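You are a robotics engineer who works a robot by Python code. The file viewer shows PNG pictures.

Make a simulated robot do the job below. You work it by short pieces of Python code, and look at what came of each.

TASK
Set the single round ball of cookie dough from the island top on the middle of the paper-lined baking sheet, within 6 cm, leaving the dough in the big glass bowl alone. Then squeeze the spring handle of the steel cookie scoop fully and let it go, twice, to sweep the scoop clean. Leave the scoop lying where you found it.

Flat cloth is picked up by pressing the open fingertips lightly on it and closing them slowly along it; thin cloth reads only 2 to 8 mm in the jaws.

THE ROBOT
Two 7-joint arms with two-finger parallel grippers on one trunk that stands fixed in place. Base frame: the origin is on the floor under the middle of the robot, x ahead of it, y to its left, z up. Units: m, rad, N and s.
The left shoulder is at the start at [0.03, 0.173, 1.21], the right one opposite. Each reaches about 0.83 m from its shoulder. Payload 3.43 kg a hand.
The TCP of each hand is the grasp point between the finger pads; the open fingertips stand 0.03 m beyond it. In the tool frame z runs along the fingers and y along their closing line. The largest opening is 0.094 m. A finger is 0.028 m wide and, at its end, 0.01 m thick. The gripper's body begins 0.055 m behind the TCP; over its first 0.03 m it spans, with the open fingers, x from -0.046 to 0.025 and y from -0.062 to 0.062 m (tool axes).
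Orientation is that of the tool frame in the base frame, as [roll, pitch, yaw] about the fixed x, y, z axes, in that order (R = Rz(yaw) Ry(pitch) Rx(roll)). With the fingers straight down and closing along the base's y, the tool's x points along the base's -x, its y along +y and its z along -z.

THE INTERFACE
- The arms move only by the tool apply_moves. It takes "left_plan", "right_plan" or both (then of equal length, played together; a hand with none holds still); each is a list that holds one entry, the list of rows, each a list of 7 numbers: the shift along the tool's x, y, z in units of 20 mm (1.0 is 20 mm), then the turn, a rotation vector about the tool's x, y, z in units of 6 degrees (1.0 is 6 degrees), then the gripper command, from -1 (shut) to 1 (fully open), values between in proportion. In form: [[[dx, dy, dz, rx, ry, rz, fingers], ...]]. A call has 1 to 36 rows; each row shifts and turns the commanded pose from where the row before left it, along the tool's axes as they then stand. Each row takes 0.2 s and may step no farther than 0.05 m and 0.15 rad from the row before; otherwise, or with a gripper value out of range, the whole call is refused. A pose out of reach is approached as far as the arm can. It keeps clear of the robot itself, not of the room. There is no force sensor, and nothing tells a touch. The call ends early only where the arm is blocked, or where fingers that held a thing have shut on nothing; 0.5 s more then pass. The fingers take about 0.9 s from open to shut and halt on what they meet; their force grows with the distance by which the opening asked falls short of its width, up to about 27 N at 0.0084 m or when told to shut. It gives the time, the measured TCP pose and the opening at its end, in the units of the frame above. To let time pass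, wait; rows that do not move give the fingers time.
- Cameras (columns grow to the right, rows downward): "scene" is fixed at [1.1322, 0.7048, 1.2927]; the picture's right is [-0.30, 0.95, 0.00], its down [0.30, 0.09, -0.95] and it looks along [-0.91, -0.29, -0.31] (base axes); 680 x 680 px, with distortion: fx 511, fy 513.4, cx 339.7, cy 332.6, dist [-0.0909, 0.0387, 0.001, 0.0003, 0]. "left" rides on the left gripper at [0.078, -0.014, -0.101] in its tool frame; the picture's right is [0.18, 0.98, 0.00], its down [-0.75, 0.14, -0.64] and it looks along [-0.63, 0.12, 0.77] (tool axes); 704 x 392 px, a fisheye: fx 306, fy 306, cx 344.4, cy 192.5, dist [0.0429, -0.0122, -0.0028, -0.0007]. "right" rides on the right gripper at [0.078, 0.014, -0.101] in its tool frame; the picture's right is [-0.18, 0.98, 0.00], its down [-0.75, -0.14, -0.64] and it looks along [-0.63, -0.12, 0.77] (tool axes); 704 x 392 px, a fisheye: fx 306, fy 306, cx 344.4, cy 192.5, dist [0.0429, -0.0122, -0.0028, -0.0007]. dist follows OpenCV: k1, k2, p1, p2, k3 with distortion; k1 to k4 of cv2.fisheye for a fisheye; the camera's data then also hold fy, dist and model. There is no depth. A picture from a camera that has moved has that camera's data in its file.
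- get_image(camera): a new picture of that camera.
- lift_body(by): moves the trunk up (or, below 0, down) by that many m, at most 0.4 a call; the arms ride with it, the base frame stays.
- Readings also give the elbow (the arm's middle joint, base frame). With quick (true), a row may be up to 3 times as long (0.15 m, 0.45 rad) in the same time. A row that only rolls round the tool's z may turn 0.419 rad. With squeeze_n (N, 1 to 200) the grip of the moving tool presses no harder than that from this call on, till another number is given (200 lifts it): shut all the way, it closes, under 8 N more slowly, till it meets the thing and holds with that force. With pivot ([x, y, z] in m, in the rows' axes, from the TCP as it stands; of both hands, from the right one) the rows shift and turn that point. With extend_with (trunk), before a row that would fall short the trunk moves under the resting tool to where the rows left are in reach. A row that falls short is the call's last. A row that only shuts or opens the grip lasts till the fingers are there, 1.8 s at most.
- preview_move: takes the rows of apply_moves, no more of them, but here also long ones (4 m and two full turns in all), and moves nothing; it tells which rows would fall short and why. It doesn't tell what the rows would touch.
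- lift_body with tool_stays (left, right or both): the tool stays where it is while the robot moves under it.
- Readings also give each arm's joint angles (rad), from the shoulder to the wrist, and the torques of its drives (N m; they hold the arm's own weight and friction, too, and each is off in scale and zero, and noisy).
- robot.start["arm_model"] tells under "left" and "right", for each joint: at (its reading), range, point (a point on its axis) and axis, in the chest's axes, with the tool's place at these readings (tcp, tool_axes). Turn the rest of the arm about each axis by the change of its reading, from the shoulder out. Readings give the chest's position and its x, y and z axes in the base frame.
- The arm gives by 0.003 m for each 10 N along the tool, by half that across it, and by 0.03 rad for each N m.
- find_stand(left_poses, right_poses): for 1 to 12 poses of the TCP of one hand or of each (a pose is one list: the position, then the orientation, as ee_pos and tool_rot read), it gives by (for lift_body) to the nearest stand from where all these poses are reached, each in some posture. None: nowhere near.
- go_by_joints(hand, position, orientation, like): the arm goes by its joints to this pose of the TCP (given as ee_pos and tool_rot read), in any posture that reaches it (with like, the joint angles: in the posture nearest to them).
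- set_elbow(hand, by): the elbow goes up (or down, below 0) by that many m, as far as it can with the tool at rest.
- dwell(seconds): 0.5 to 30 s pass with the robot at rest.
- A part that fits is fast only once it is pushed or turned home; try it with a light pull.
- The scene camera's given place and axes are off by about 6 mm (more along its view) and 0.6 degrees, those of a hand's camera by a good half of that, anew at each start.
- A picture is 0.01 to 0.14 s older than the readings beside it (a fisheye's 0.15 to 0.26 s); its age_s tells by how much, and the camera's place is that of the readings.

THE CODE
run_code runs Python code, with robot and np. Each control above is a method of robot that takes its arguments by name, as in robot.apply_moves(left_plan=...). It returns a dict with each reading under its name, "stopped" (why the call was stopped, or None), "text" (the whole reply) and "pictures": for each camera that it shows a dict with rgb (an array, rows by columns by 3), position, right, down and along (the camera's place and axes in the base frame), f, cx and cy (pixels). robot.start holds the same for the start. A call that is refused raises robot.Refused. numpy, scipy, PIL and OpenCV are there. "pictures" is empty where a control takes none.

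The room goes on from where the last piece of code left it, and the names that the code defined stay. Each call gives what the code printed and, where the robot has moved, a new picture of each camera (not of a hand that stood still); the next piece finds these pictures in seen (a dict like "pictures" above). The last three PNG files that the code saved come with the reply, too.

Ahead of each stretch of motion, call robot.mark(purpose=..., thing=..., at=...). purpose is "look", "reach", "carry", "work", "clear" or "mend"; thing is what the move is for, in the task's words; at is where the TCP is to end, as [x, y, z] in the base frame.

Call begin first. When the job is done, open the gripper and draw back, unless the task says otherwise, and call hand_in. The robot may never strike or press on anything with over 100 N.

Request:
begin()

```text
The code runs in /workdir/runs/start0.
time: 0.0
left_ee_pos: [0.3635, 0.4671, 1.1502]
left_tool_rot: [3.141, -0.001, 3.141]
left_width: 0.094
left_joint angles: [0.52, 0.237, -0.091, 1.682, -0.307, 1.04, -0.475]
left_joint torques: [-3.28, -9.71, 2.28, -5.36, -0.03, 0.05, 0.21]
left_elbow: [0.1246, 0.333, 1.4775]
right_ee_pos: [0.4265, 0.0511, 1.2237]
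right_tool_rot: [3.141, 0.0, 3.141]
right_width: 0.0941
right_joint angles: [-0.777, 0.614, -0.227, 1.482, -0.169, 1.257, 0.648]
right_joint torques: [-4.62, -11.1, 1.02, -5.64, 0.01, 0.08, 0.09]
right_elbow: [0.1894, -0.1229, 1.4897]
trunk travel left (down, up): [-0.327, 0.083]
chest position: [-0.0002, -0.0001, 1.2094]
chest axes: [[1.0, 0.0, 0.0], [0.0, 1.0, 0.0], [0.0, 0.0, 1.0]]
at 0 s; pictures: scene, right, left
```

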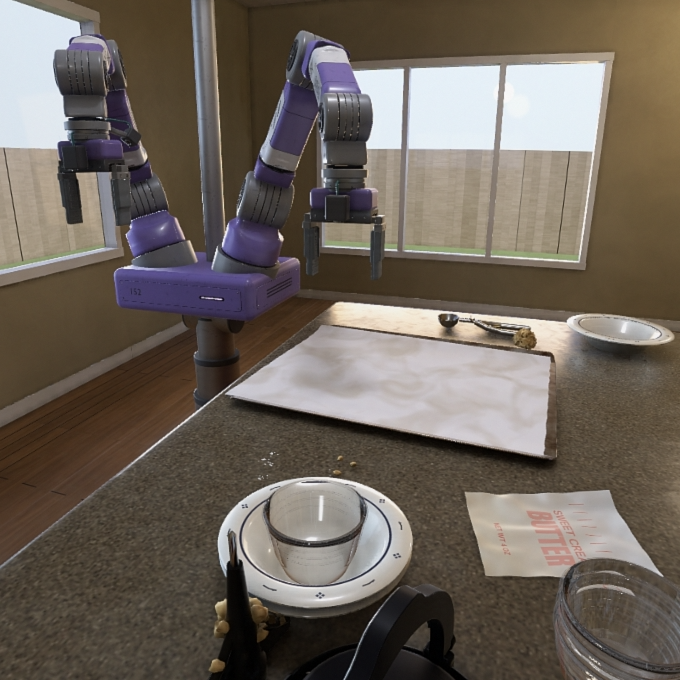

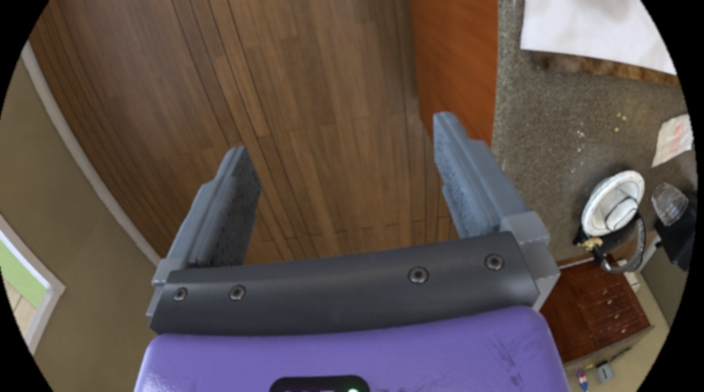

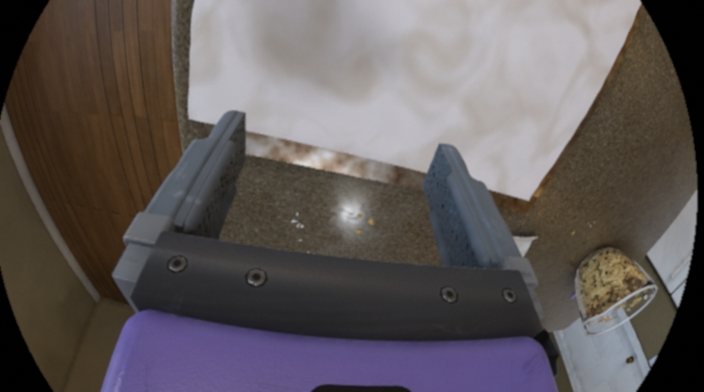

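```python
import cv2, pprint
from PIL import Image
from scipy.spatial.transform import Rotation as Rot
S=robot.start
print({k:(v if k not in('pictures','text') else None) for k,v in S.items()})
for c,p in S['pictures'].items():
    print(c,{k:v for k,v in p.items() if k!='rgb'})
def crop(p,box,s,name):
    im=Image.fromarray(p['rgb'] if isinstance(p,dict) else p).crop(box); im=im.resize((im.width*s,im.height*s),Image.BICUBIC); im.save(name)
sc=S['pictures']['scene']
crop(sc,(420,290,560,370),8,'a.png')
crop(sc,(200,270,680,500),3,'b.png')
```

```text
{'stopped': None, 'text': None, 'time': 0.0, 'left_ee_pos': [0.3635, 0.4671, 1.1502], 'left_tool_rot': [3.141, -0.001, 3.141], 'left_width': 0.094, 'left_joint angles': [0.52, 0.237, -0.091, 1.682, -0.307, 1.04, -0.475], 'left_joint torques': [-3.28, -9.71, 2.28, -5.36, -0.03, 0.05, 0.21], 'left_elbow': [0.1246, 0.333, 1.4775], 'right_ee_pos': [0.4265, 0.0511, 1.2237], 'right_tool_rot': [3.141, 0.0, 3.141], 'right_width': 0.0941, 'right_joint angles': [-0.777, 0.614, -0.227, 1.482, -0.169, 1.257, 0.648], 'right_joint torques': [-4.62, -11.1, 1.02, -5.64, 0.01, 0.08, 0.09], 'right_elbow': [0.1894, -0.1229, 1.4897], 'trunk travel left (down, up)': [-0.327, 0.083], 'chest position': [-0.0002, -0.0001, 1.2094], 'chest axes': [[1.0, 0.0, 0.0], [0.0, 1.0, 0.0], [0.0, 0.0, 1.0]], 'pictures': None, 'arm_model': {'left': {'at': [0.52081, 0.23771, -0.09128, 1.68162, -0.30753, 1.03952, -0.47525], 'range': [[-2.25147, 2.25147], [-1.46608, 2.05949], [-2.56563, 2.56563], [0.03491, 2.56563], [-2.86234, 2.86234], [-2.00713, 2.00713], [-3.00197, 3.00197]], 'point': [[0.03, 0.1192, -0.1485], [0.03, 0.1734, 0.0], [0.0498, 0.2163, 0.0844], [0.1241, 0.3322, 0.2667], [0.2074, 0.3872, 0.2477], [0.3625, 0.467, 0.1451], [0.3625, 0.467, 0.0751]], 'axis':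 [[0.0, 0.3429, 0.9394], [-0.4976, 0.8148, -0.2974], [-0.2043, -0.4433, -0.8728], [-0.5724, 0.7774, -0.2609], [-0.7666, -0.3944, 0.5067], [-0.4575, 0.8892, 0.0], [0.0, -0.0001, 1.0]], 'slides': [False, False, False, False, False, False, False], 'tcp': [0.3625, 0.467, -0.0599], 'tool_axes': [[-1.0, 0.0001, 0.0], [0.0001, 1.0, 0.0001], [0.0, 0.0001, -1.0]]}, 'right': {'at': [-0.77737, 0.61453, -0.22672, 1.48109, -0.1693, 1.25699, 0.64664], 'range': [[-2.25147, 2.25147], [-1.46608, 2.05949], [-2.56563, 2.56563], [0.03491, 2.56563], [-2.86234, 2.86234], [-2.00713, 2.00713], [-3.00197, 3.00197]], 'point': [[0.03, -0.1192, -0.1485], [0.03, -0.1734, 0.0], [0.0697, -0.1638, 0.0877], [0.1882, -0.1212, 0.2783], [0.2727, -0.0649, 0.2822], [0.4263, 0.0512, 0.2197], [0.4263, 0.0512, 0.1497]], 'axis': [[0.0, 0.3429, -0.9394], [-0.7014, 0.6696, 0.2444], [0.411, 0.0997, 0.9062], [-0.5525, 0.8179, 0.1606], [0.759, 0.5733, -0.3086], [-0.6027, 0.798, 0.0003], [0.0, 0.0003, -1.0]], 'slides': [False, False, False, False, False, False, False], 'tcp': [0.4263, 0.0512, 0.0147], 'tool_axes': [[-1.0, -0.0002, 0.0], [-0.0002, 1.0, 0.0003], [0.0, 0.0003, -1.0]]}}}
scene {'position': array([1.1322, 0.7048, 1.2927]), 'right': array([-0.3016,  0.9534,  0.    ]), 'down': array([ 0.2961,  0.0937, -0.9505]), 'along': array([-0.9063, -0.2866, -0.3106]), 'f': 511.0, 'cx': 339.7, 'cy': 332.6, 'fy': 513.4, 'dist': array([-0.0909,  0.0387,  0.001 ,  0.0003,  0.    ]), 'model': 'radial', 'age_s': 0.028}
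right {'position': array([0.3498, 0.0658, 1.3268]), 'right': array([ 1.836e-01,  9.829e-01, -2.000e-04]), 'down': array([ 0.7529, -0.1406,  0.6429]), 'along': array([ 0.6319, -0.1182, -0.766 ]), 'f': 306.0, 'cx': 344.4, 'cy': 192.5, 'fy': 306.0, 'dist': array([ 0.0429, -0.0122, -0.0028, -0.0007]), 'model': 'fisheye', 'age_s': 0.23}
left {'position': array([0.2853, 0.4514, 1.2506]), 'right': array([-0.1843,  0.9828, -0.0014]), 'down': array([0.7528, 0.1421, 0.6427]), 'along': array([ 0.632 ,  0.1175, -0.7661]), 'f': 306.0, 'cx': 344.4, 'cy': 192.5, 'fy': 306.0, 'dist': array([ 0.0429, -0.0122, -0.0028, -0.0007]), 'model': 'fisheye', 'age_s': 0.184}
at 0 s; pictures: a.png, b.png
```

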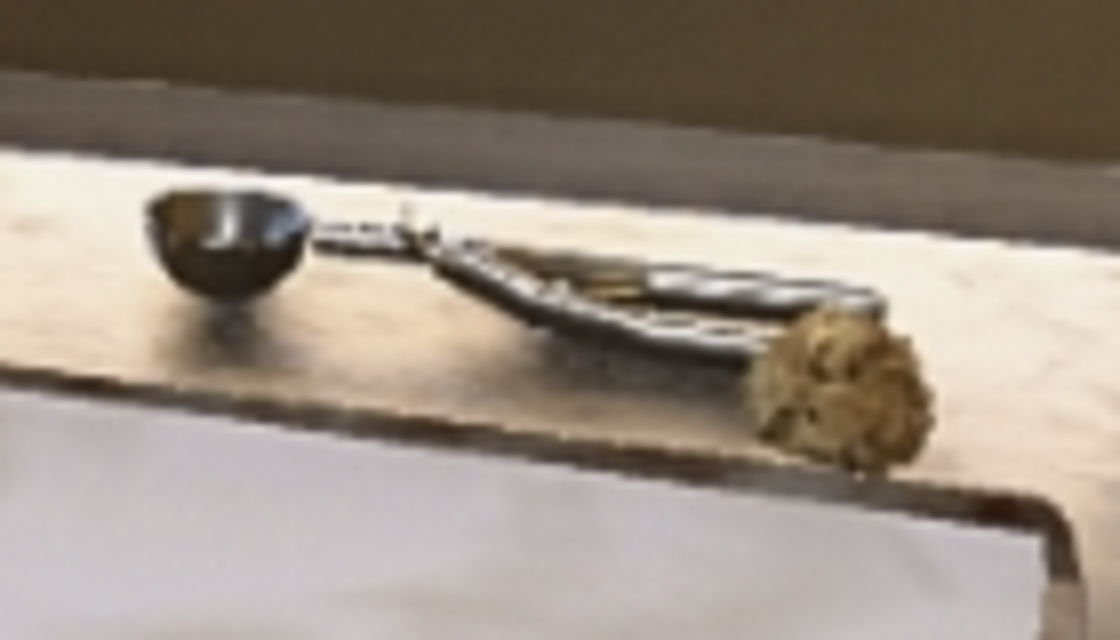

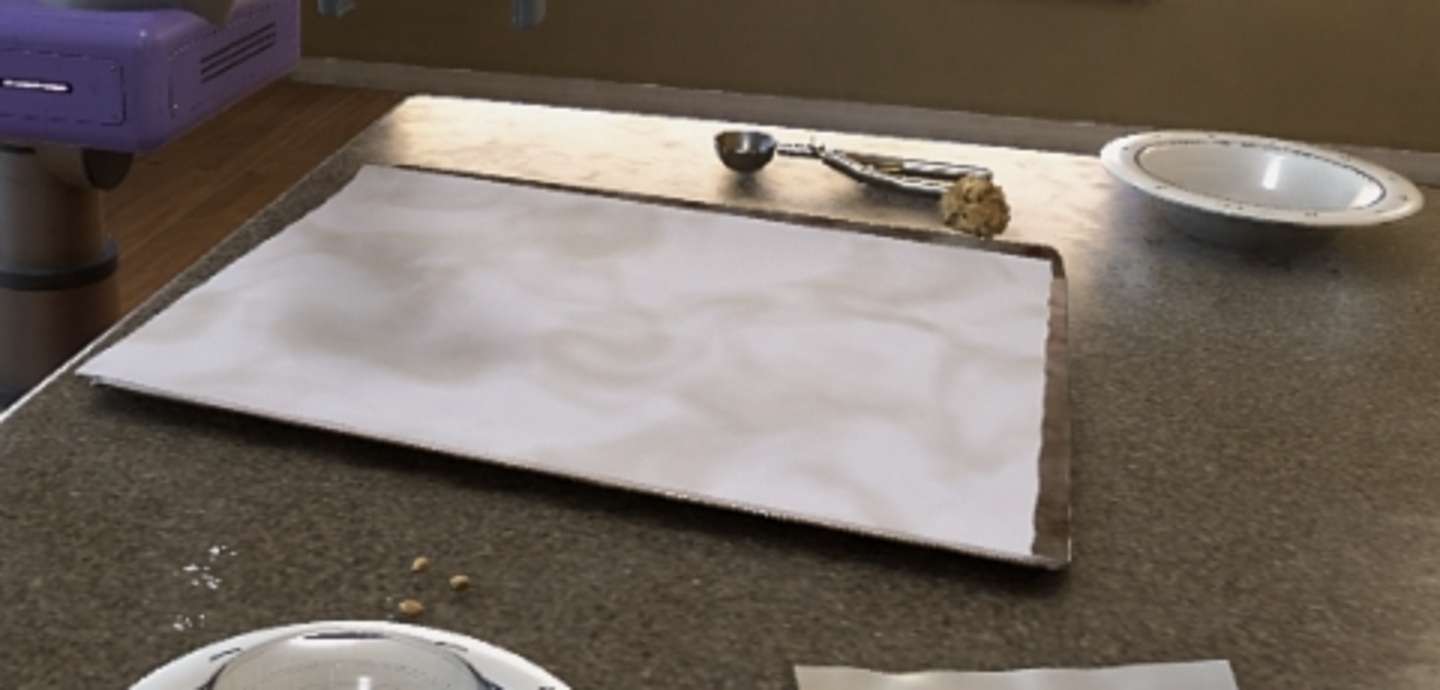

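```python
def KM(p): return np.array([[p['f'],0,p['cx']],[0,p['fy'],p['cy']],[0,0,1.]])
def ray(p,uv):
    a=np.array(uv,float).reshape(1,1,2)
    if p['model']=='fisheye': n=cv2.fisheye.undistortPoints(a,KM(p),np.array(p['dist'],float))[0,0]
    else: n=cv2.undistortPoints(a,KM(p),np.array(p['dist'],float))[0,0]
    d=n[0]*np.array(p['right'])+n[1]*np.array(p['down'])+np.array(p['along'])
    return np.array(p['position']),d/np.linalg.norm(d)
def proj(p,X):
    X=np.atleast_2d(np.array(X,float))-p['position']
    c=np.stack([X@p['right'],X@p['down'],X@p['along']],1).reshape(-1,1,3)
    if p['model']=='fisheye': u=cv2.fisheye.projectPoints(c,np.zeros(3),np.zeros(3),KM(p),np.array(p['dist'],float))[0]
    else: u=cv2.projectPoints(c,np.zeros(3),np.zeros(3),KM(p),np.array(p['dist'],float))[0]
    return u.reshape(-1,2)
def onz(p,uv,z):
    o,d=ray(p,uv); return o+d*(z-o[2])/d[2]
def tri(*obs):
    A=np.zeros((3,3));b=np.zeros(3);rs=[ray(p,u) for p,u in obs]
    for o,d in rs:
        M=np.eye(3)-np.outer(d,d);A+=M;b+=M@o
    X=np.linalg.solve(A,b)
    return X.round(4),[round(float(np.linalg.norm(np.cross(X-o,d))),4) for o,d in rs]
L0=S['pictures']['left'];R0=S['pictures']['right']
crop(L0,(170,90,570,270),4,'a.png')
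crop(R0,(500,0,704,200),5,'b.png')
crop(sc,(215,370,395,500),6,'c.png')
```

```text
at 0 s; pictures: a.png, b.png, c.png
```

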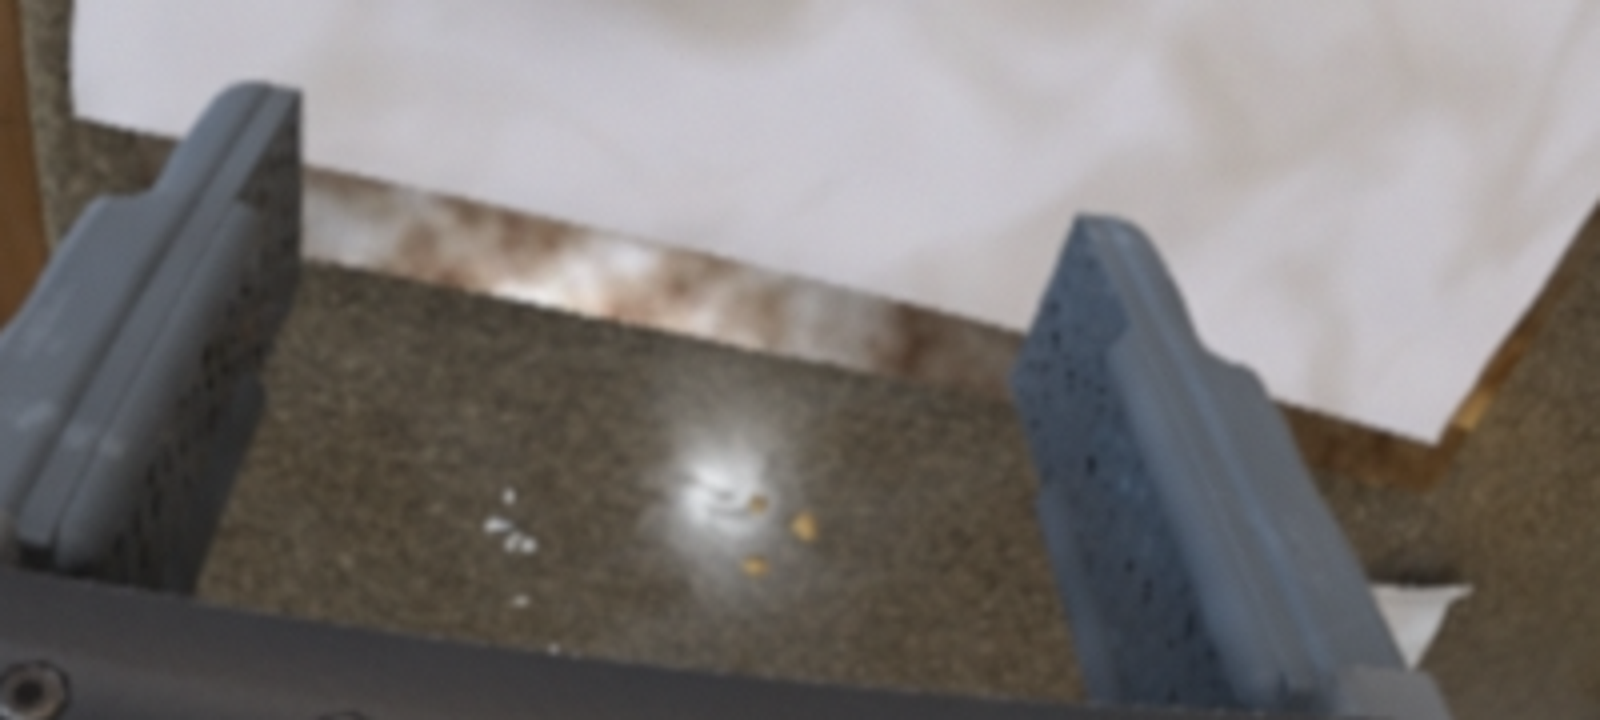

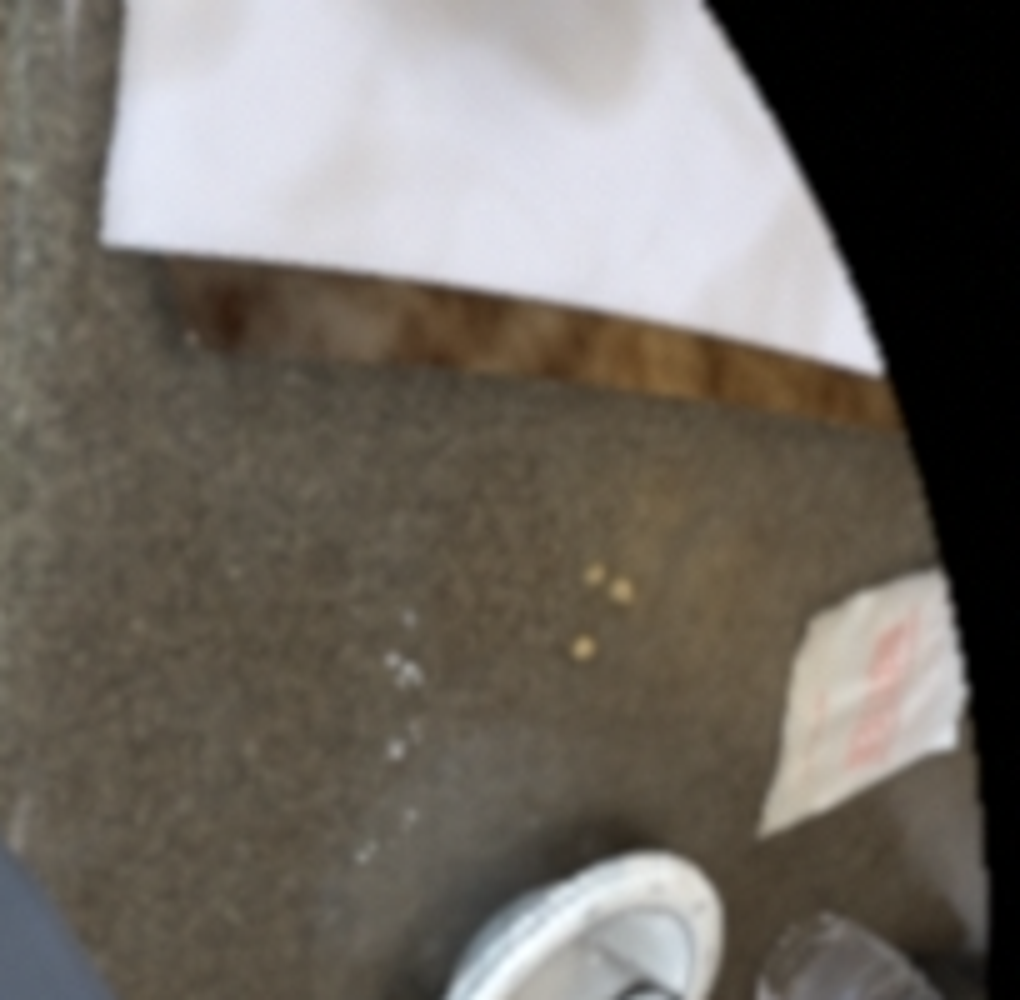

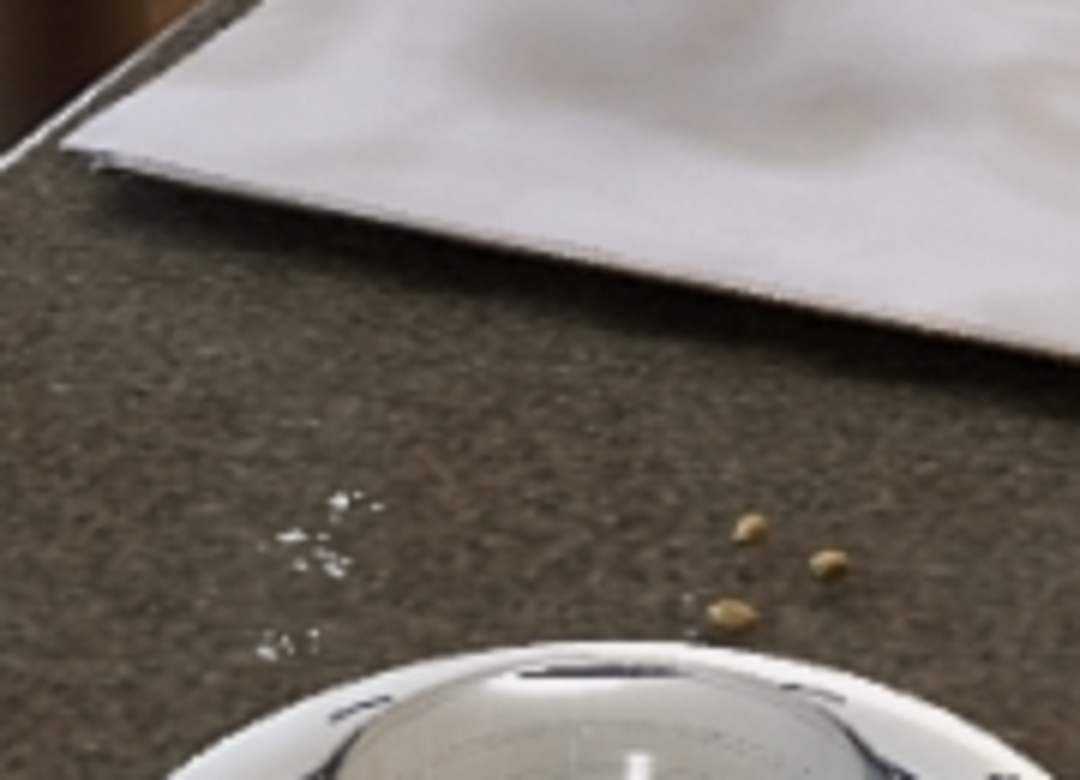

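```python
def U(x0,y0,s): return lambda x,y:(x0+x/s-.5,y0+y/s-.5)
a=U(170,90,4);b=U(500,0,5);c=U(215,370,6)
for la,rb,s_ in [((759,503),(595,574),(751,528)),((804,526),(622,590),(829,564)),((755,567),(583,648),(732,614)),((495,526),(392,660),(290,537)),((520,601),(396,749),(267,652)),((74,117),(102,244),(62,147))]:
    print(tri((L0,a(*la)),(R0,b(*rb)),(sc,c(*s_))), tri((L0,a(*la)),(R0,b(*rb))))
d=U(200,270,3)
print('paper corner',tri((L0,a(1438,444)),(sc,d(1032,556))))
e=U(420,290,8)
for z in (0.90,0.91,0.92):
    print(z,'ball',onz(sc,e(840,390),z+.02),'bowl',onz(sc,e(228,215),z+.025),'bowlbottom',onz(sc,e(228,298),z),'hend',onz(sc,e(880,300),z+.015))
    P=np.array([onz(sc,d(*q),z+.015) for q in [(88,382),(365,165),(1062,248),(1070,570)]]);print(P,P.mean(0))
```

```text
(array([0.5853, 0.5281, 0.9323]), [0.0013, 0.0056, 0.0047]) (array([0.5917, 0.5307, 0.9246]), [0.0013, 0.0013])
(array([0.5936, 0.5475, 0.932 ]), [0.0013, 0.0058, 0.0051]) (array([0.5998, 0.5498, 0.9247]), [0.0018, 0.0018])
(array([0.6177, 0.5339, 0.9323]), [0.0018, 0.006, 0.0049]) (array([0.6245, 0.5362, 0.9251]), [0.0022, 0.0022])
(array([0.6157, 0.4337, 0.9309]), [0.0024, 0.0051, 0.0037]) (array([0.6217, 0.4347, 0.9246]), [0.0021, 0.0021])
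(array([0.6554, 0.4472, 0.9308]), [0.0026, 0.0048, 0.0037]) (array([0.6607, 0.4476, 0.926 ]), [0.0026, 0.0026])
(array([0.4637, 0.2913, 0.9361]), [0.0014, 0.0042, 0.0042]) (array([0.4666, 0.2895, 0.9318]), [0.0008, 0.0008])
paper corner (array([0.507 , 0.7836, 0.9378]), [0.0022, 0.0022])
0.9 ball [-0.04416645  0.77805124  0.92      ] bowl [-0.15278947  0.59109671  0.925     ] bowlbottom [-0.14394333  0.59364231  0.9       ] hend [-0.15583737  0.79380358  0.915     ]
[[ 0.42682382  0.28081214  0.915     ]
 [-0.01780956  0.29251761  0.915     ]
 [ 0.01934979  0.8374021   0.915     ]
 [ 0.47153714  0.80702283  0.915     ]] [0.2249753  0.55443867 0.915     ]
0.91 ball [-0.01260309  0.77608582  0.93      ] bowl [-0.11784279  0.59418899  0.935     ] bowlbottom [-0.11144669  0.59647291  0.91      ] hend [-0.12173524  0.79144711  0.925     ]
[[0.44549939 0.29203766 0.925     ]
 [0.01263814 0.30343322 0.925     ]
 [0.04881366 0.83389132 0.925     ]
 [0.48902888 0.80431638 0.925     ]] [0.24899502 0.55841964 0.925     ]
0.92 ball [0.01896027 0.7741204  0.94      ] bowl [-0.08289611  0.59728128  0.945     ] bowlbottom [-0.07895004  0.59930351  0.92      ] hend [-0.08763311  0.78909065  0.935     ]
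[[0.46417496 0.30326318 0.935     ]
 [0.04308584 0.31434882 0.935     ]
 [0.07827752 0.83038054 0.935     ]
 [0.50652061 0.80160992 0.935     ]] [0.27301473 0.56240062 0.935     ]
at 0 s; pictures: none, as the robot has not moved
```

```python
from PIL import ImageDraw
def cropm(p,box,s,name,pts=None,lines=None):
    im=Image.fromarray(p['rgb']).crop(box); im=im.resize((im.width*s,im.height*s),Image.BICUBIC); D=ImageDraw.Draw(im)
    f=lambda P:[((u+.5-box[0])*s,(v+.5-box[1])*s) for u,v in proj(p,P)]
    if pts is not None:
        for x,y in f(pts): D.ellipse((x-3,y-3,x+3,y+3),fill=(255,0,0))
    for l in lines or []: D.line(f(l),fill=(0,255,0))
    im.save(name)
def pose(r,h='left'): return np.array(r[h+'_ee_pos']),Rot.from_euler('xyz',r[h+'_tool_rot']).as_matrix()
def tips(r,h='left'):
    p,R=pose(r,h);w=r[h+'_width']/2
    return np.array([p+R@[x,s*(w+t),0.03] for x in(-.014,.014) for s in(-1,1) for t in(0,.01)])
cropm(sc,(290,200,400,290),9,'a.png',tips(S))
cropm(sc,(45,150,145,240),9,'b.png',tips(S,'right'))
cropm(L0,(170,90,570,270),4,'c.png',tips(S))
```

```text
at 0 s; pictures: a.png, b.png, c.png
```

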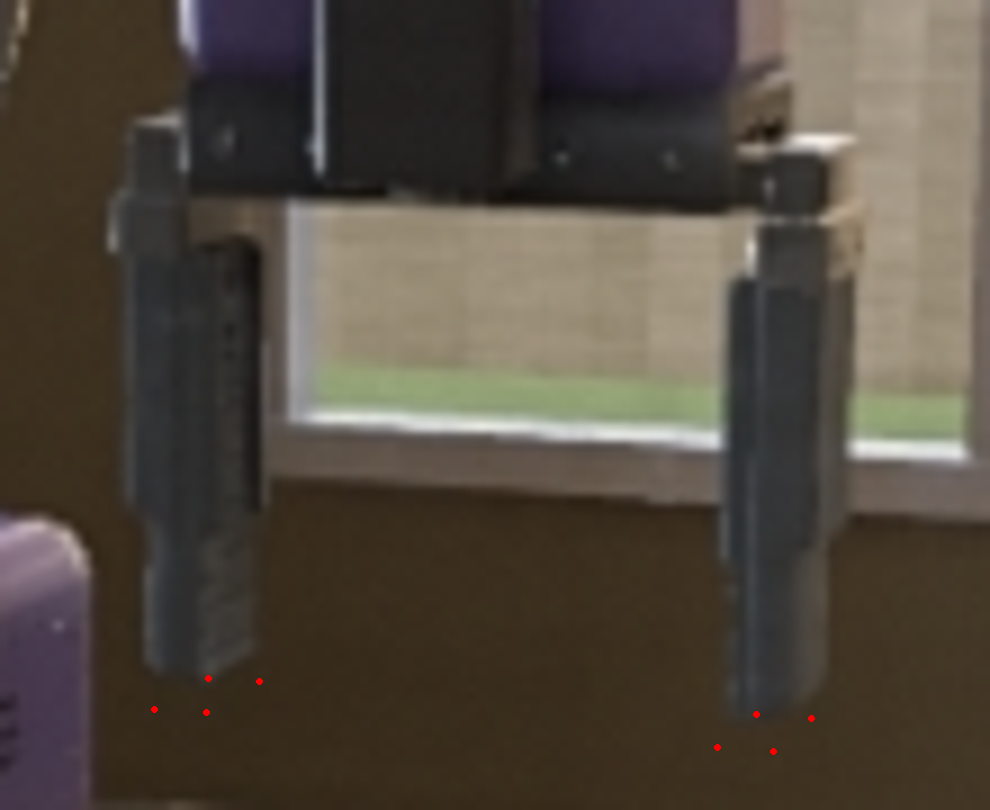

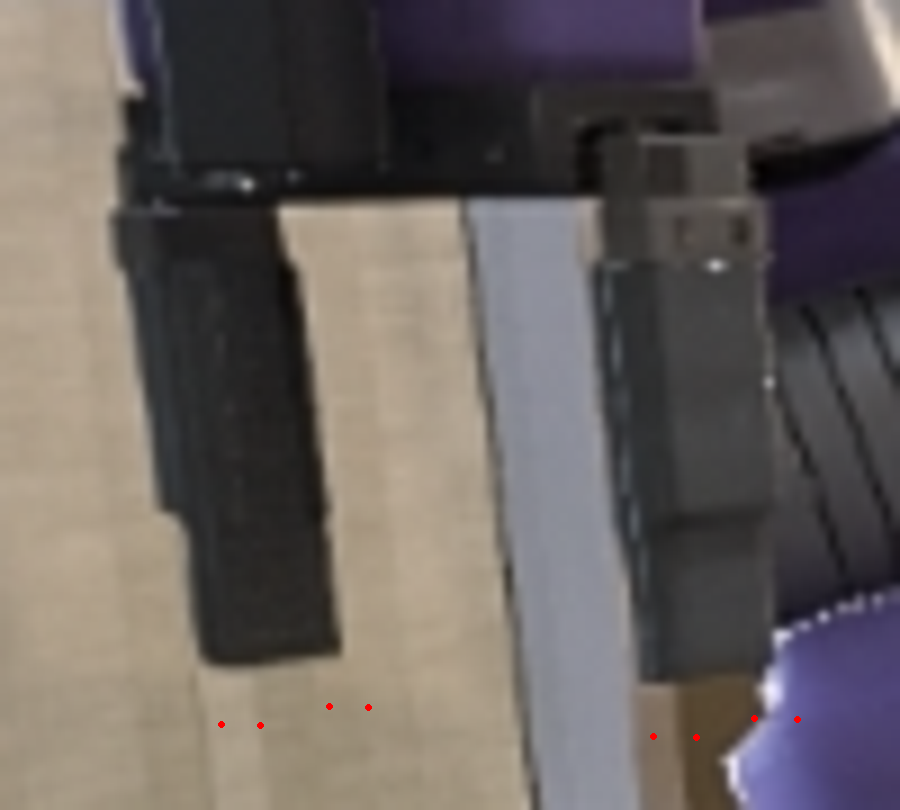

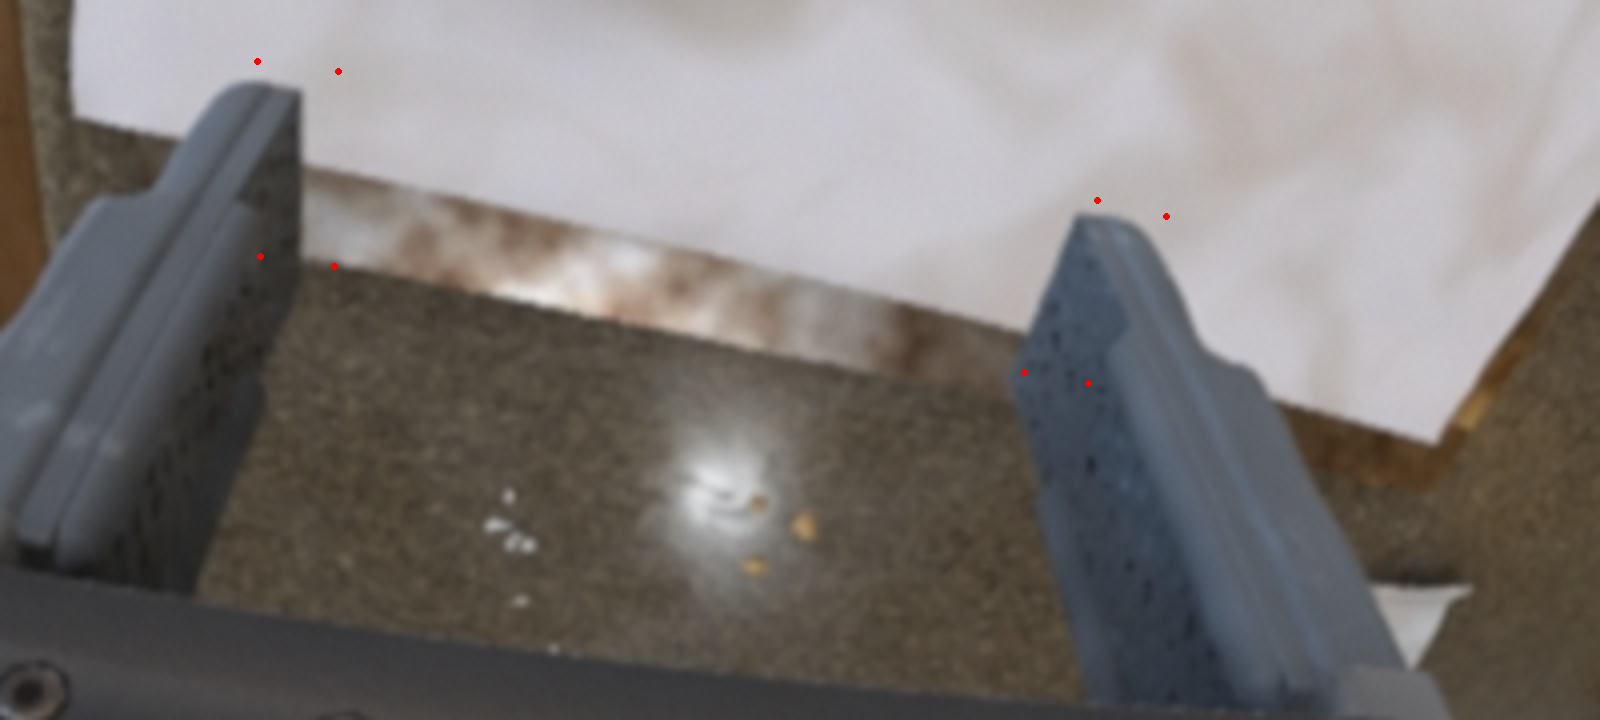

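```python
from scipy.optimize import least_squares
def corr(p,x):
    B=np.stack([p['right'],p['down'],p['along']],1); u,_,vt=np.linalg.svd(B);B=u@vt
    B2=B@Rot.from_rotvec(x[3:6]).as_matrix(); q=dict(p)
    q['position']=np.array(p['position'])+B@x[:3]; q['right'],q['down'],q['along']=B2.T
    return q
# known points: (cam,pic,X,uv,sigma)
def T(r,h,x,y,z): p,R=pose(r,h); return p+R@[x,y,z]
f1=U(290,200,9);f2=U(45,150,9)
KN=[('scene',sc,T(S,'left',0,-.052,.03),f1(200,665),1.),('scene',sc,T(S,'left',0,.052,.03),f1(776,704),1.),
    ('scene',sc,T(S,'right',0,-.052,.03),f2(272,658),1.),('scene',sc,T(S,'right',0,.052,.03),f2(703,674),1.),
    ('left',L0,T(S,'left',0,0,.03),None,1.)]
KN.pop()
KN+=[('left',L0,T(S,'left',.0125,-.048,.03),a(302,91),1.5),('left',L0,T(S,'left',.0125,.048,.03),a(1078,213),1.5),
     ('left',L0,T(S,'left',-.0125,-.048,.03),a(302,265),2),('left',L0,T(S,'left',-.0125,.048,.03),a(1010,372),2)]
PT={}
for i,(la,rb,s_) in enumerate([((759,503),(595,574),(751,528)),((804,526),(622,590),(829,564)),((755,567),(583,648),(732,614)),((495,526),(392,660),(290,537)),((520,601),(396,749),(267,652)),((74,117),(102,244),(62,147))]):
    PT['c%d'%i]=[('left',L0,a(*la),.6),('right',R0,b(*rb),.6),('scene',sc,c(*s_),.6)]
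PT['pc']=[('left',L0,a(1438,444),.6),('scene',sc,d(1032,556),1.5)]
CI={'scene':0,'left':6,'right':12}
def BA():
    names=list(PT); x0=np.r_[np.zeros(18),np.concatenate([tri(*[(o[1],o[2]) for o in PT[n]])[0] for n in names])]
    sg=np.r_[[.004,.004,.008],[.007]*3,[.0025]*3,[.004]*3,[.0025]*3,[.004]*3]
    def res(x):
        r=[x[:18]/sg]
        for cam,p,X,uv,s in KN: r.append((proj(corr(p,x[CI[cam]:CI[cam]+6]),X)[0]-uv)/s)
        for i,n in enumerate(names):
            for cam,p,uv,s in PT[n]: r.append((proj(corr(p,x[CI[cam]:CI[cam]+6]),x[18+3*i:21+3*i])[0]-uv)/s)
        return np.concatenate(r)
    o=least_squares(res,x0,x_scale=.01); x=o.x
    cov=np.linalg.inv(o.jac.T@o.jac); sd=np.sqrt(np.diag(cov))
    print('cost',o.cost,len(o.fun)-len(x),'max',np.abs(o.fun).max())
    global CC,XP; CC={k:x[v:v+6] for k,v in CI.items()}; XP={n:x[18+3*i:21+3*i] for i,n in enumerate(names)}
    for k in CC: print(k,CC[k].round(4))
    for i,n in enumerate(names): print(n,XP[n].round(4),sd[18+3*i:21+3*i].round(4))
np.set_printoptions(suppress=True,precision=4)
BA()
s2=corr(sc,CC['scene']); z=XP['c3'][2]
print('ball',onz(s2,e(840,390),z+.02),'bowl',onz(s2,e(228,215),z+.025),'bowlbottom',onz(s2,e(228,298),z),'hend',onz(s2,e(880,300),z+.015))
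P=np.array([onz(s2,d(*q),z+.012) for q in [(88,382),(365,165),(1062,248),(1070,570)]]);print(P,P.mean(0))
print('white bowl',onz(s2,d(1100,155),z+.04),onz(s2,d(1425,200),z+.04))
```

```text
cost 10.857044461628872 35 max 1.772283991657203
scene [-0.0015  0.0005  0.0085 -0.0056  0.0016 -0.0048]
left [ 0.0028 -0.0008  0.0013  0.0018  0.0019  0.0045]
right [ 0.0028 -0.0003 -0.0036  0.0013  0.0071  0.0001]
c0 [0.5835 0.5318 0.9329] [0.0015 0.0011 0.0015]
c1 [0.5916 0.5511 0.9329] [0.0016 0.0012 0.0015]
c2 [0.6159 0.5377 0.9332] [0.0016 0.0012 0.0015]
c3 [0.6146 0.4384 0.9307] [0.0015 0.0011 0.0014]
c4 [0.6543 0.4519 0.9308] [0.0017 0.0012 0.0014]
c5 [0.4632 0.2962 0.9338] [0.0011 0.0011 0.0013]
pc [0.5059 0.7834 0.9375] [0.0019 0.0022 0.0021]
ball [0.068  0.7691 0.9507] bowl [-0.023   0.6014  0.9557] bowlbottom [-0.0236  0.6031  0.9307] hend [-0.0332  0.7834  0.9457]
[[0.4878 0.3193 0.9427]
 [0.0895 0.3315 0.9427]
 [0.1133 0.824  0.9427]
 [0.5226 0.7967 0.9427]] [0.3033 0.5679 0.9427]
white bowl [-0.0196  0.857   0.9707] [0.0174 1.0632 0.9707]
at 0 s; pictures: none, as the robot has not moved
```

```python
from scipy.spatial.transform import Slerp
def RY(deg): return Rot.from_euler('z',deg,degrees=True).as_matrix()@np.diag([-1.,1,-1])
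def gw(w): return float(np.clip(2*w/0.094-1,-1,1))
def rows_from(p,R,poses):
    rows=[]
    for q,Q,g in poses:
        rows.append([*(R.T@(q-p)/.02),*(Rot.from_matrix(R.T@Q).as_rotvec()/np.radians(6)),g]);p,R=q,Q
    return [[ [float(v) for v in r] for r in rows]]
def ease(n):
    v=np.sin(np.pi*(np.arange(n)+.5)/n)**.6; return np.cumsum(v)/v.sum()
def curve(ctrl,R0_,R1_,g0,g1,n):
    from scipy.special import comb
    C=np.array(ctrl,float);m=len(C)-1;t=np.linspace(0,1,400)
    B=sum(comb(m,i)*(t**i*(1-t)**(m-i))[:,None]*C[i] for i in range(m+1))
    s=np.r_[0,np.cumsum(np.linalg.norm(np.diff(B,axis=0),axis=1))];s/=s[-1]
    sl=Slerp([0,1],Rot.from_matrix([R0_,R1_]))
    return [(np.array([np.interp(u,s,B[:,k]) for k in range(3)]),sl(min(u,1)).as_matrix(),g0+(g1-g0)*min(u,1)) for u in ease(n)]
def show(r): print({k:r[k] for k in r if k.startswith('left_') or k in('stopped','time','chest position')})
p,R=pose(S)
pl=[(np.array([.068,.76,1.07]),RY(30),.6),(np.array([.068,.769,.967]),RY(30),.6),(np.array([.068,.769,1.03]),RY(30),.6),(np.array([.30,.568,.972]),RY(30),.6),(np.array([-.02,.73,1.07]),RY(90),.6),(np.array([-.02,.74,.963]),RY(90),.6)]
print(robot.preview_move(left_plan=rows_from(p,R,pl))['text'])
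```

```text
every row is in reach
at 0 s; pictures: scene
```

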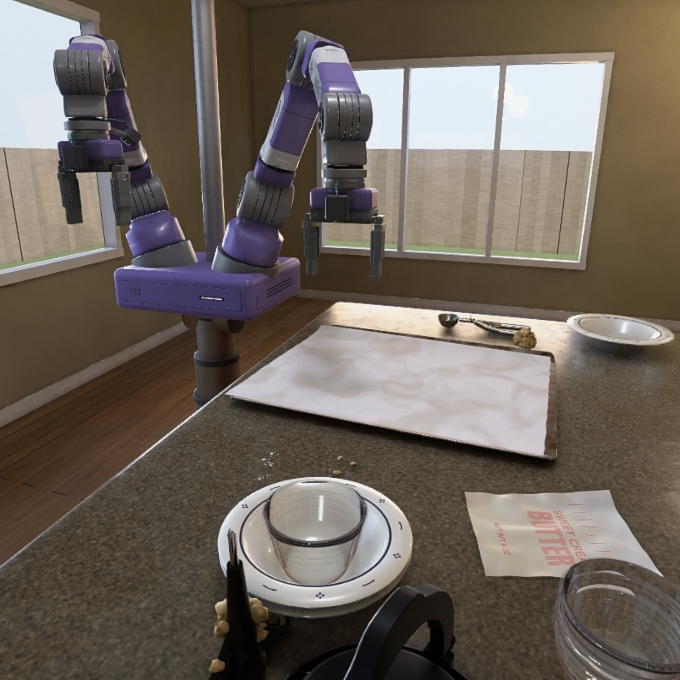

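```python
tg=np.array([.066,.767,1.06])
robot.mark(purpose='reach',thing='ball of cookie dough',at=[.068,.769,.967])
r=robot.apply_moves(left_plan=rows_from(p,R,curve([p,[.12,.72,1.15],tg],R,RY(25),1,gw(.076),13)))
show(r); r1=r
```

```text
{'stopped': None, 'time': 3.2, 'left_ee_pos': [0.0636, 0.7663, 1.0584], 'left_tool_rot': [-3.137, 0.004, -2.707], 'left_width': 0.0763, 'left_joint angles': [1.388, 0.749, -0.29, 0.822, 0.213, 1.244, -1.169], 'left_joint torques': [-1.4, -15.78, -0.14, -5.57, -0.11, 0.03, 0.23], 'left_elbow': [0.0667, 0.4726, 1.3277], 'chest position': [-0.0002, -0.0003, 1.2094]}
at 3 s; pictures: scene, left
```

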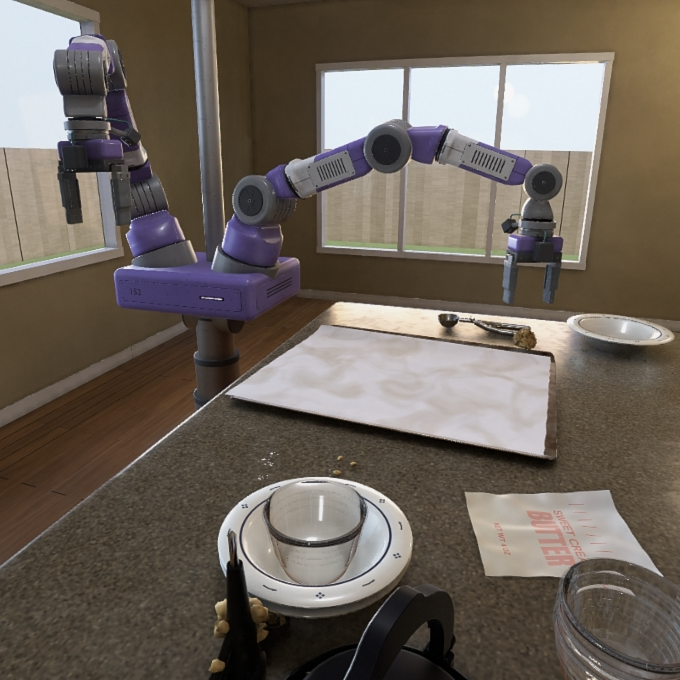

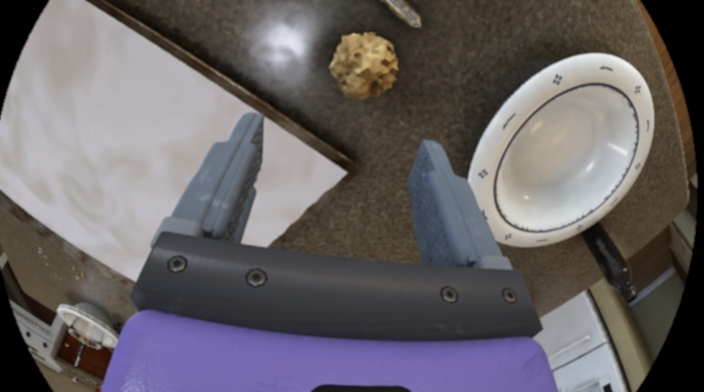

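```python
g=robot.get_image(camera='left'); L1=g['pictures']['left']; show(g); sc1=seen['scene']
crop(L1,(280,0,460,200),6,'a.png'); cropm(corr(sc1,CC['scene']),(490,260,600,370),9,'b.png',tips(r))
l=corr(L1,CC['left'])
print(tri((l,(364,65)),(s2,e(840,390))))
print(tri((l,(349,172)),(s2,e(1040,538))))
```

```text
{'stopped': None}
(array([0.0407, 0.7711, 0.942 ]), [0.0002, 0.0002])
(array([0.1258, 0.818 , 0.9375]), [0.0018, 0.0018])
at 3 s; pictures: a.png, b.png
```

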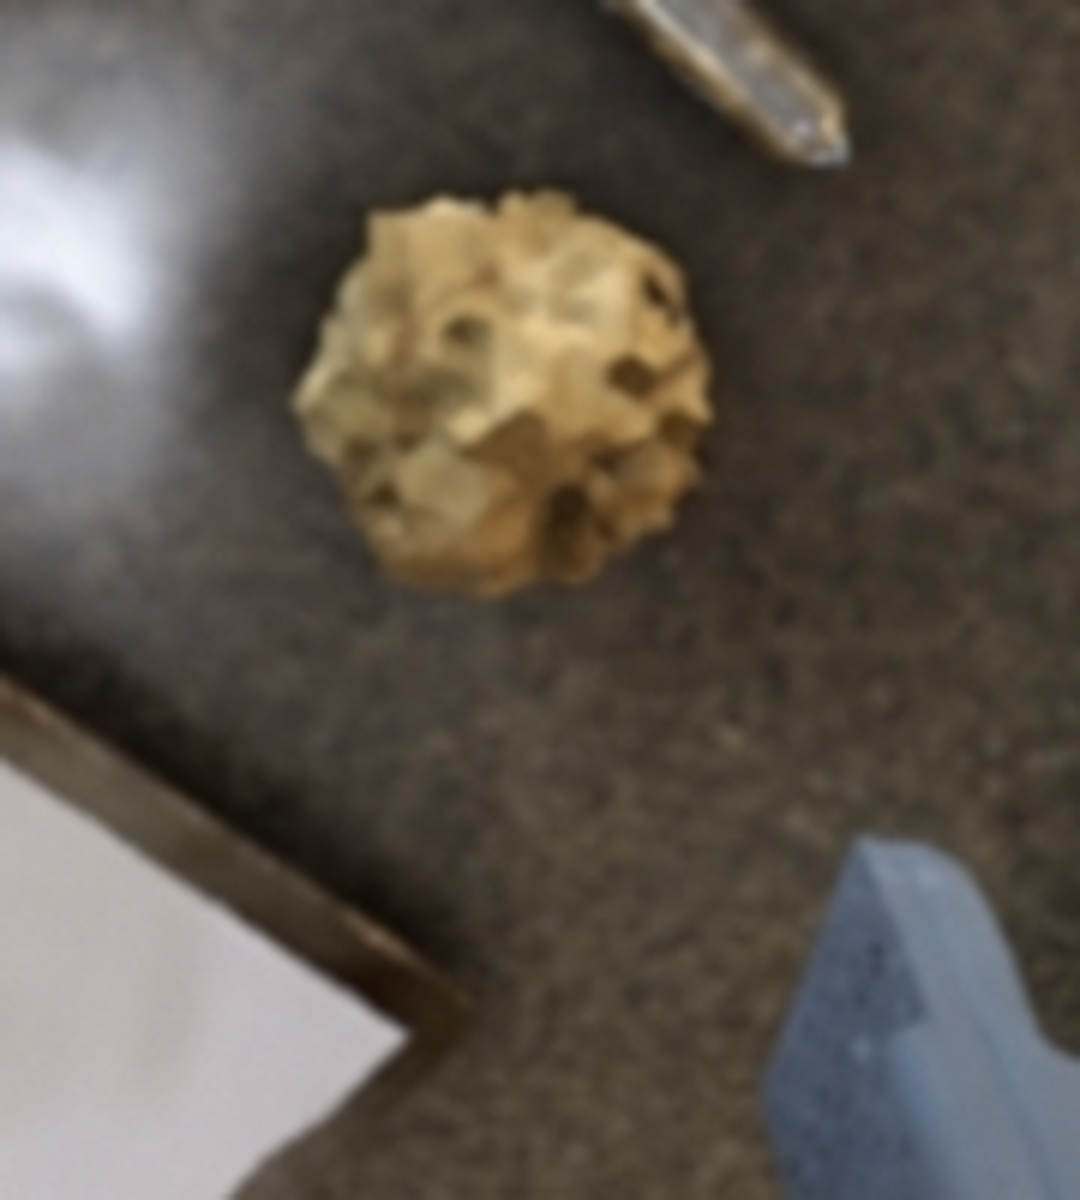

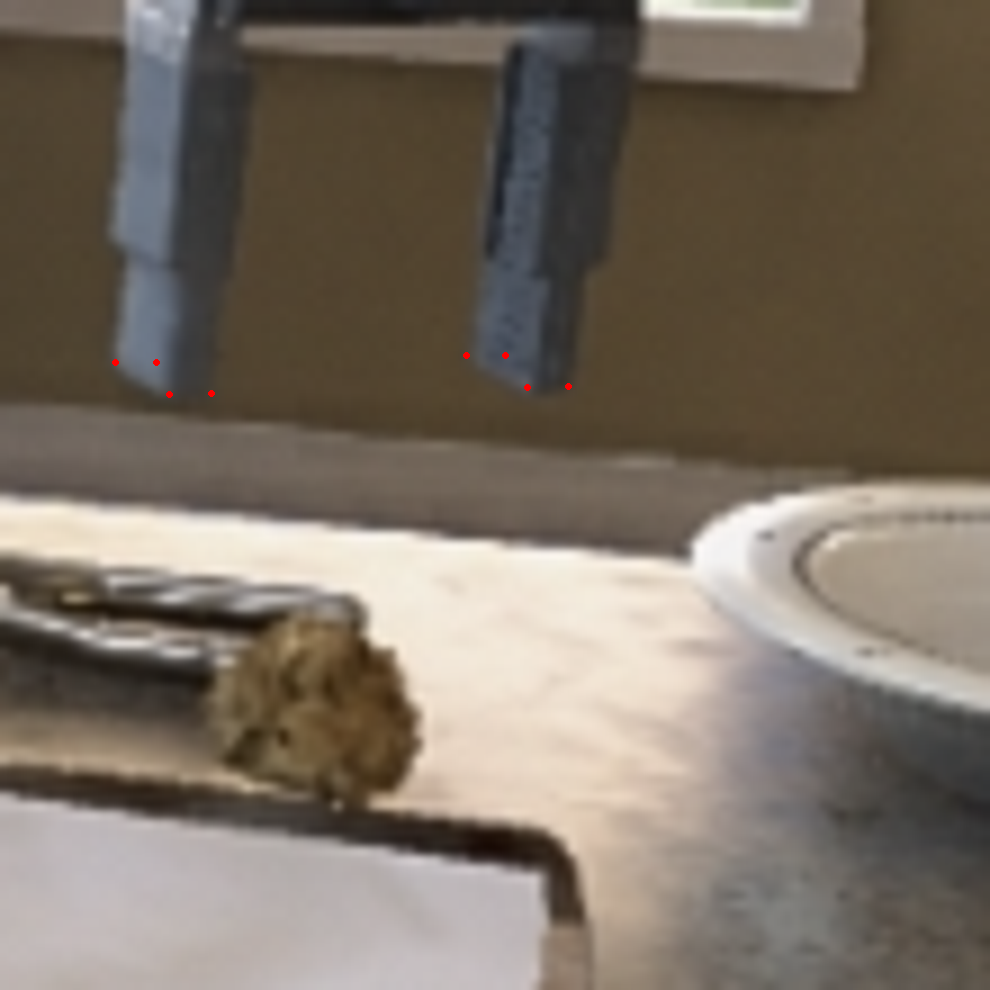

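```python
def avg(cam,n=8):
    ps=[robot.get_image(camera=cam)['pictures'][cam] for _ in range(n)]
    q=dict(ps[-1]); q['rgb']=np.mean([x['rgb'] for x in ps],0).round().astype(np.uint8); return q
L1=avg('left');sc1=avg('scene')
cropm(corr(L1,CC['left']),(0,170,150,320),7,'a.png',[XP['c%d'%i] for i in range(6)])
crop(sc1,(430,300,560,365),11,'b.png')
crop(L1,(440,30,680,270),4,'c.png')
```

```text
at 3 s; pictures: a.png, b.png, c.png
```

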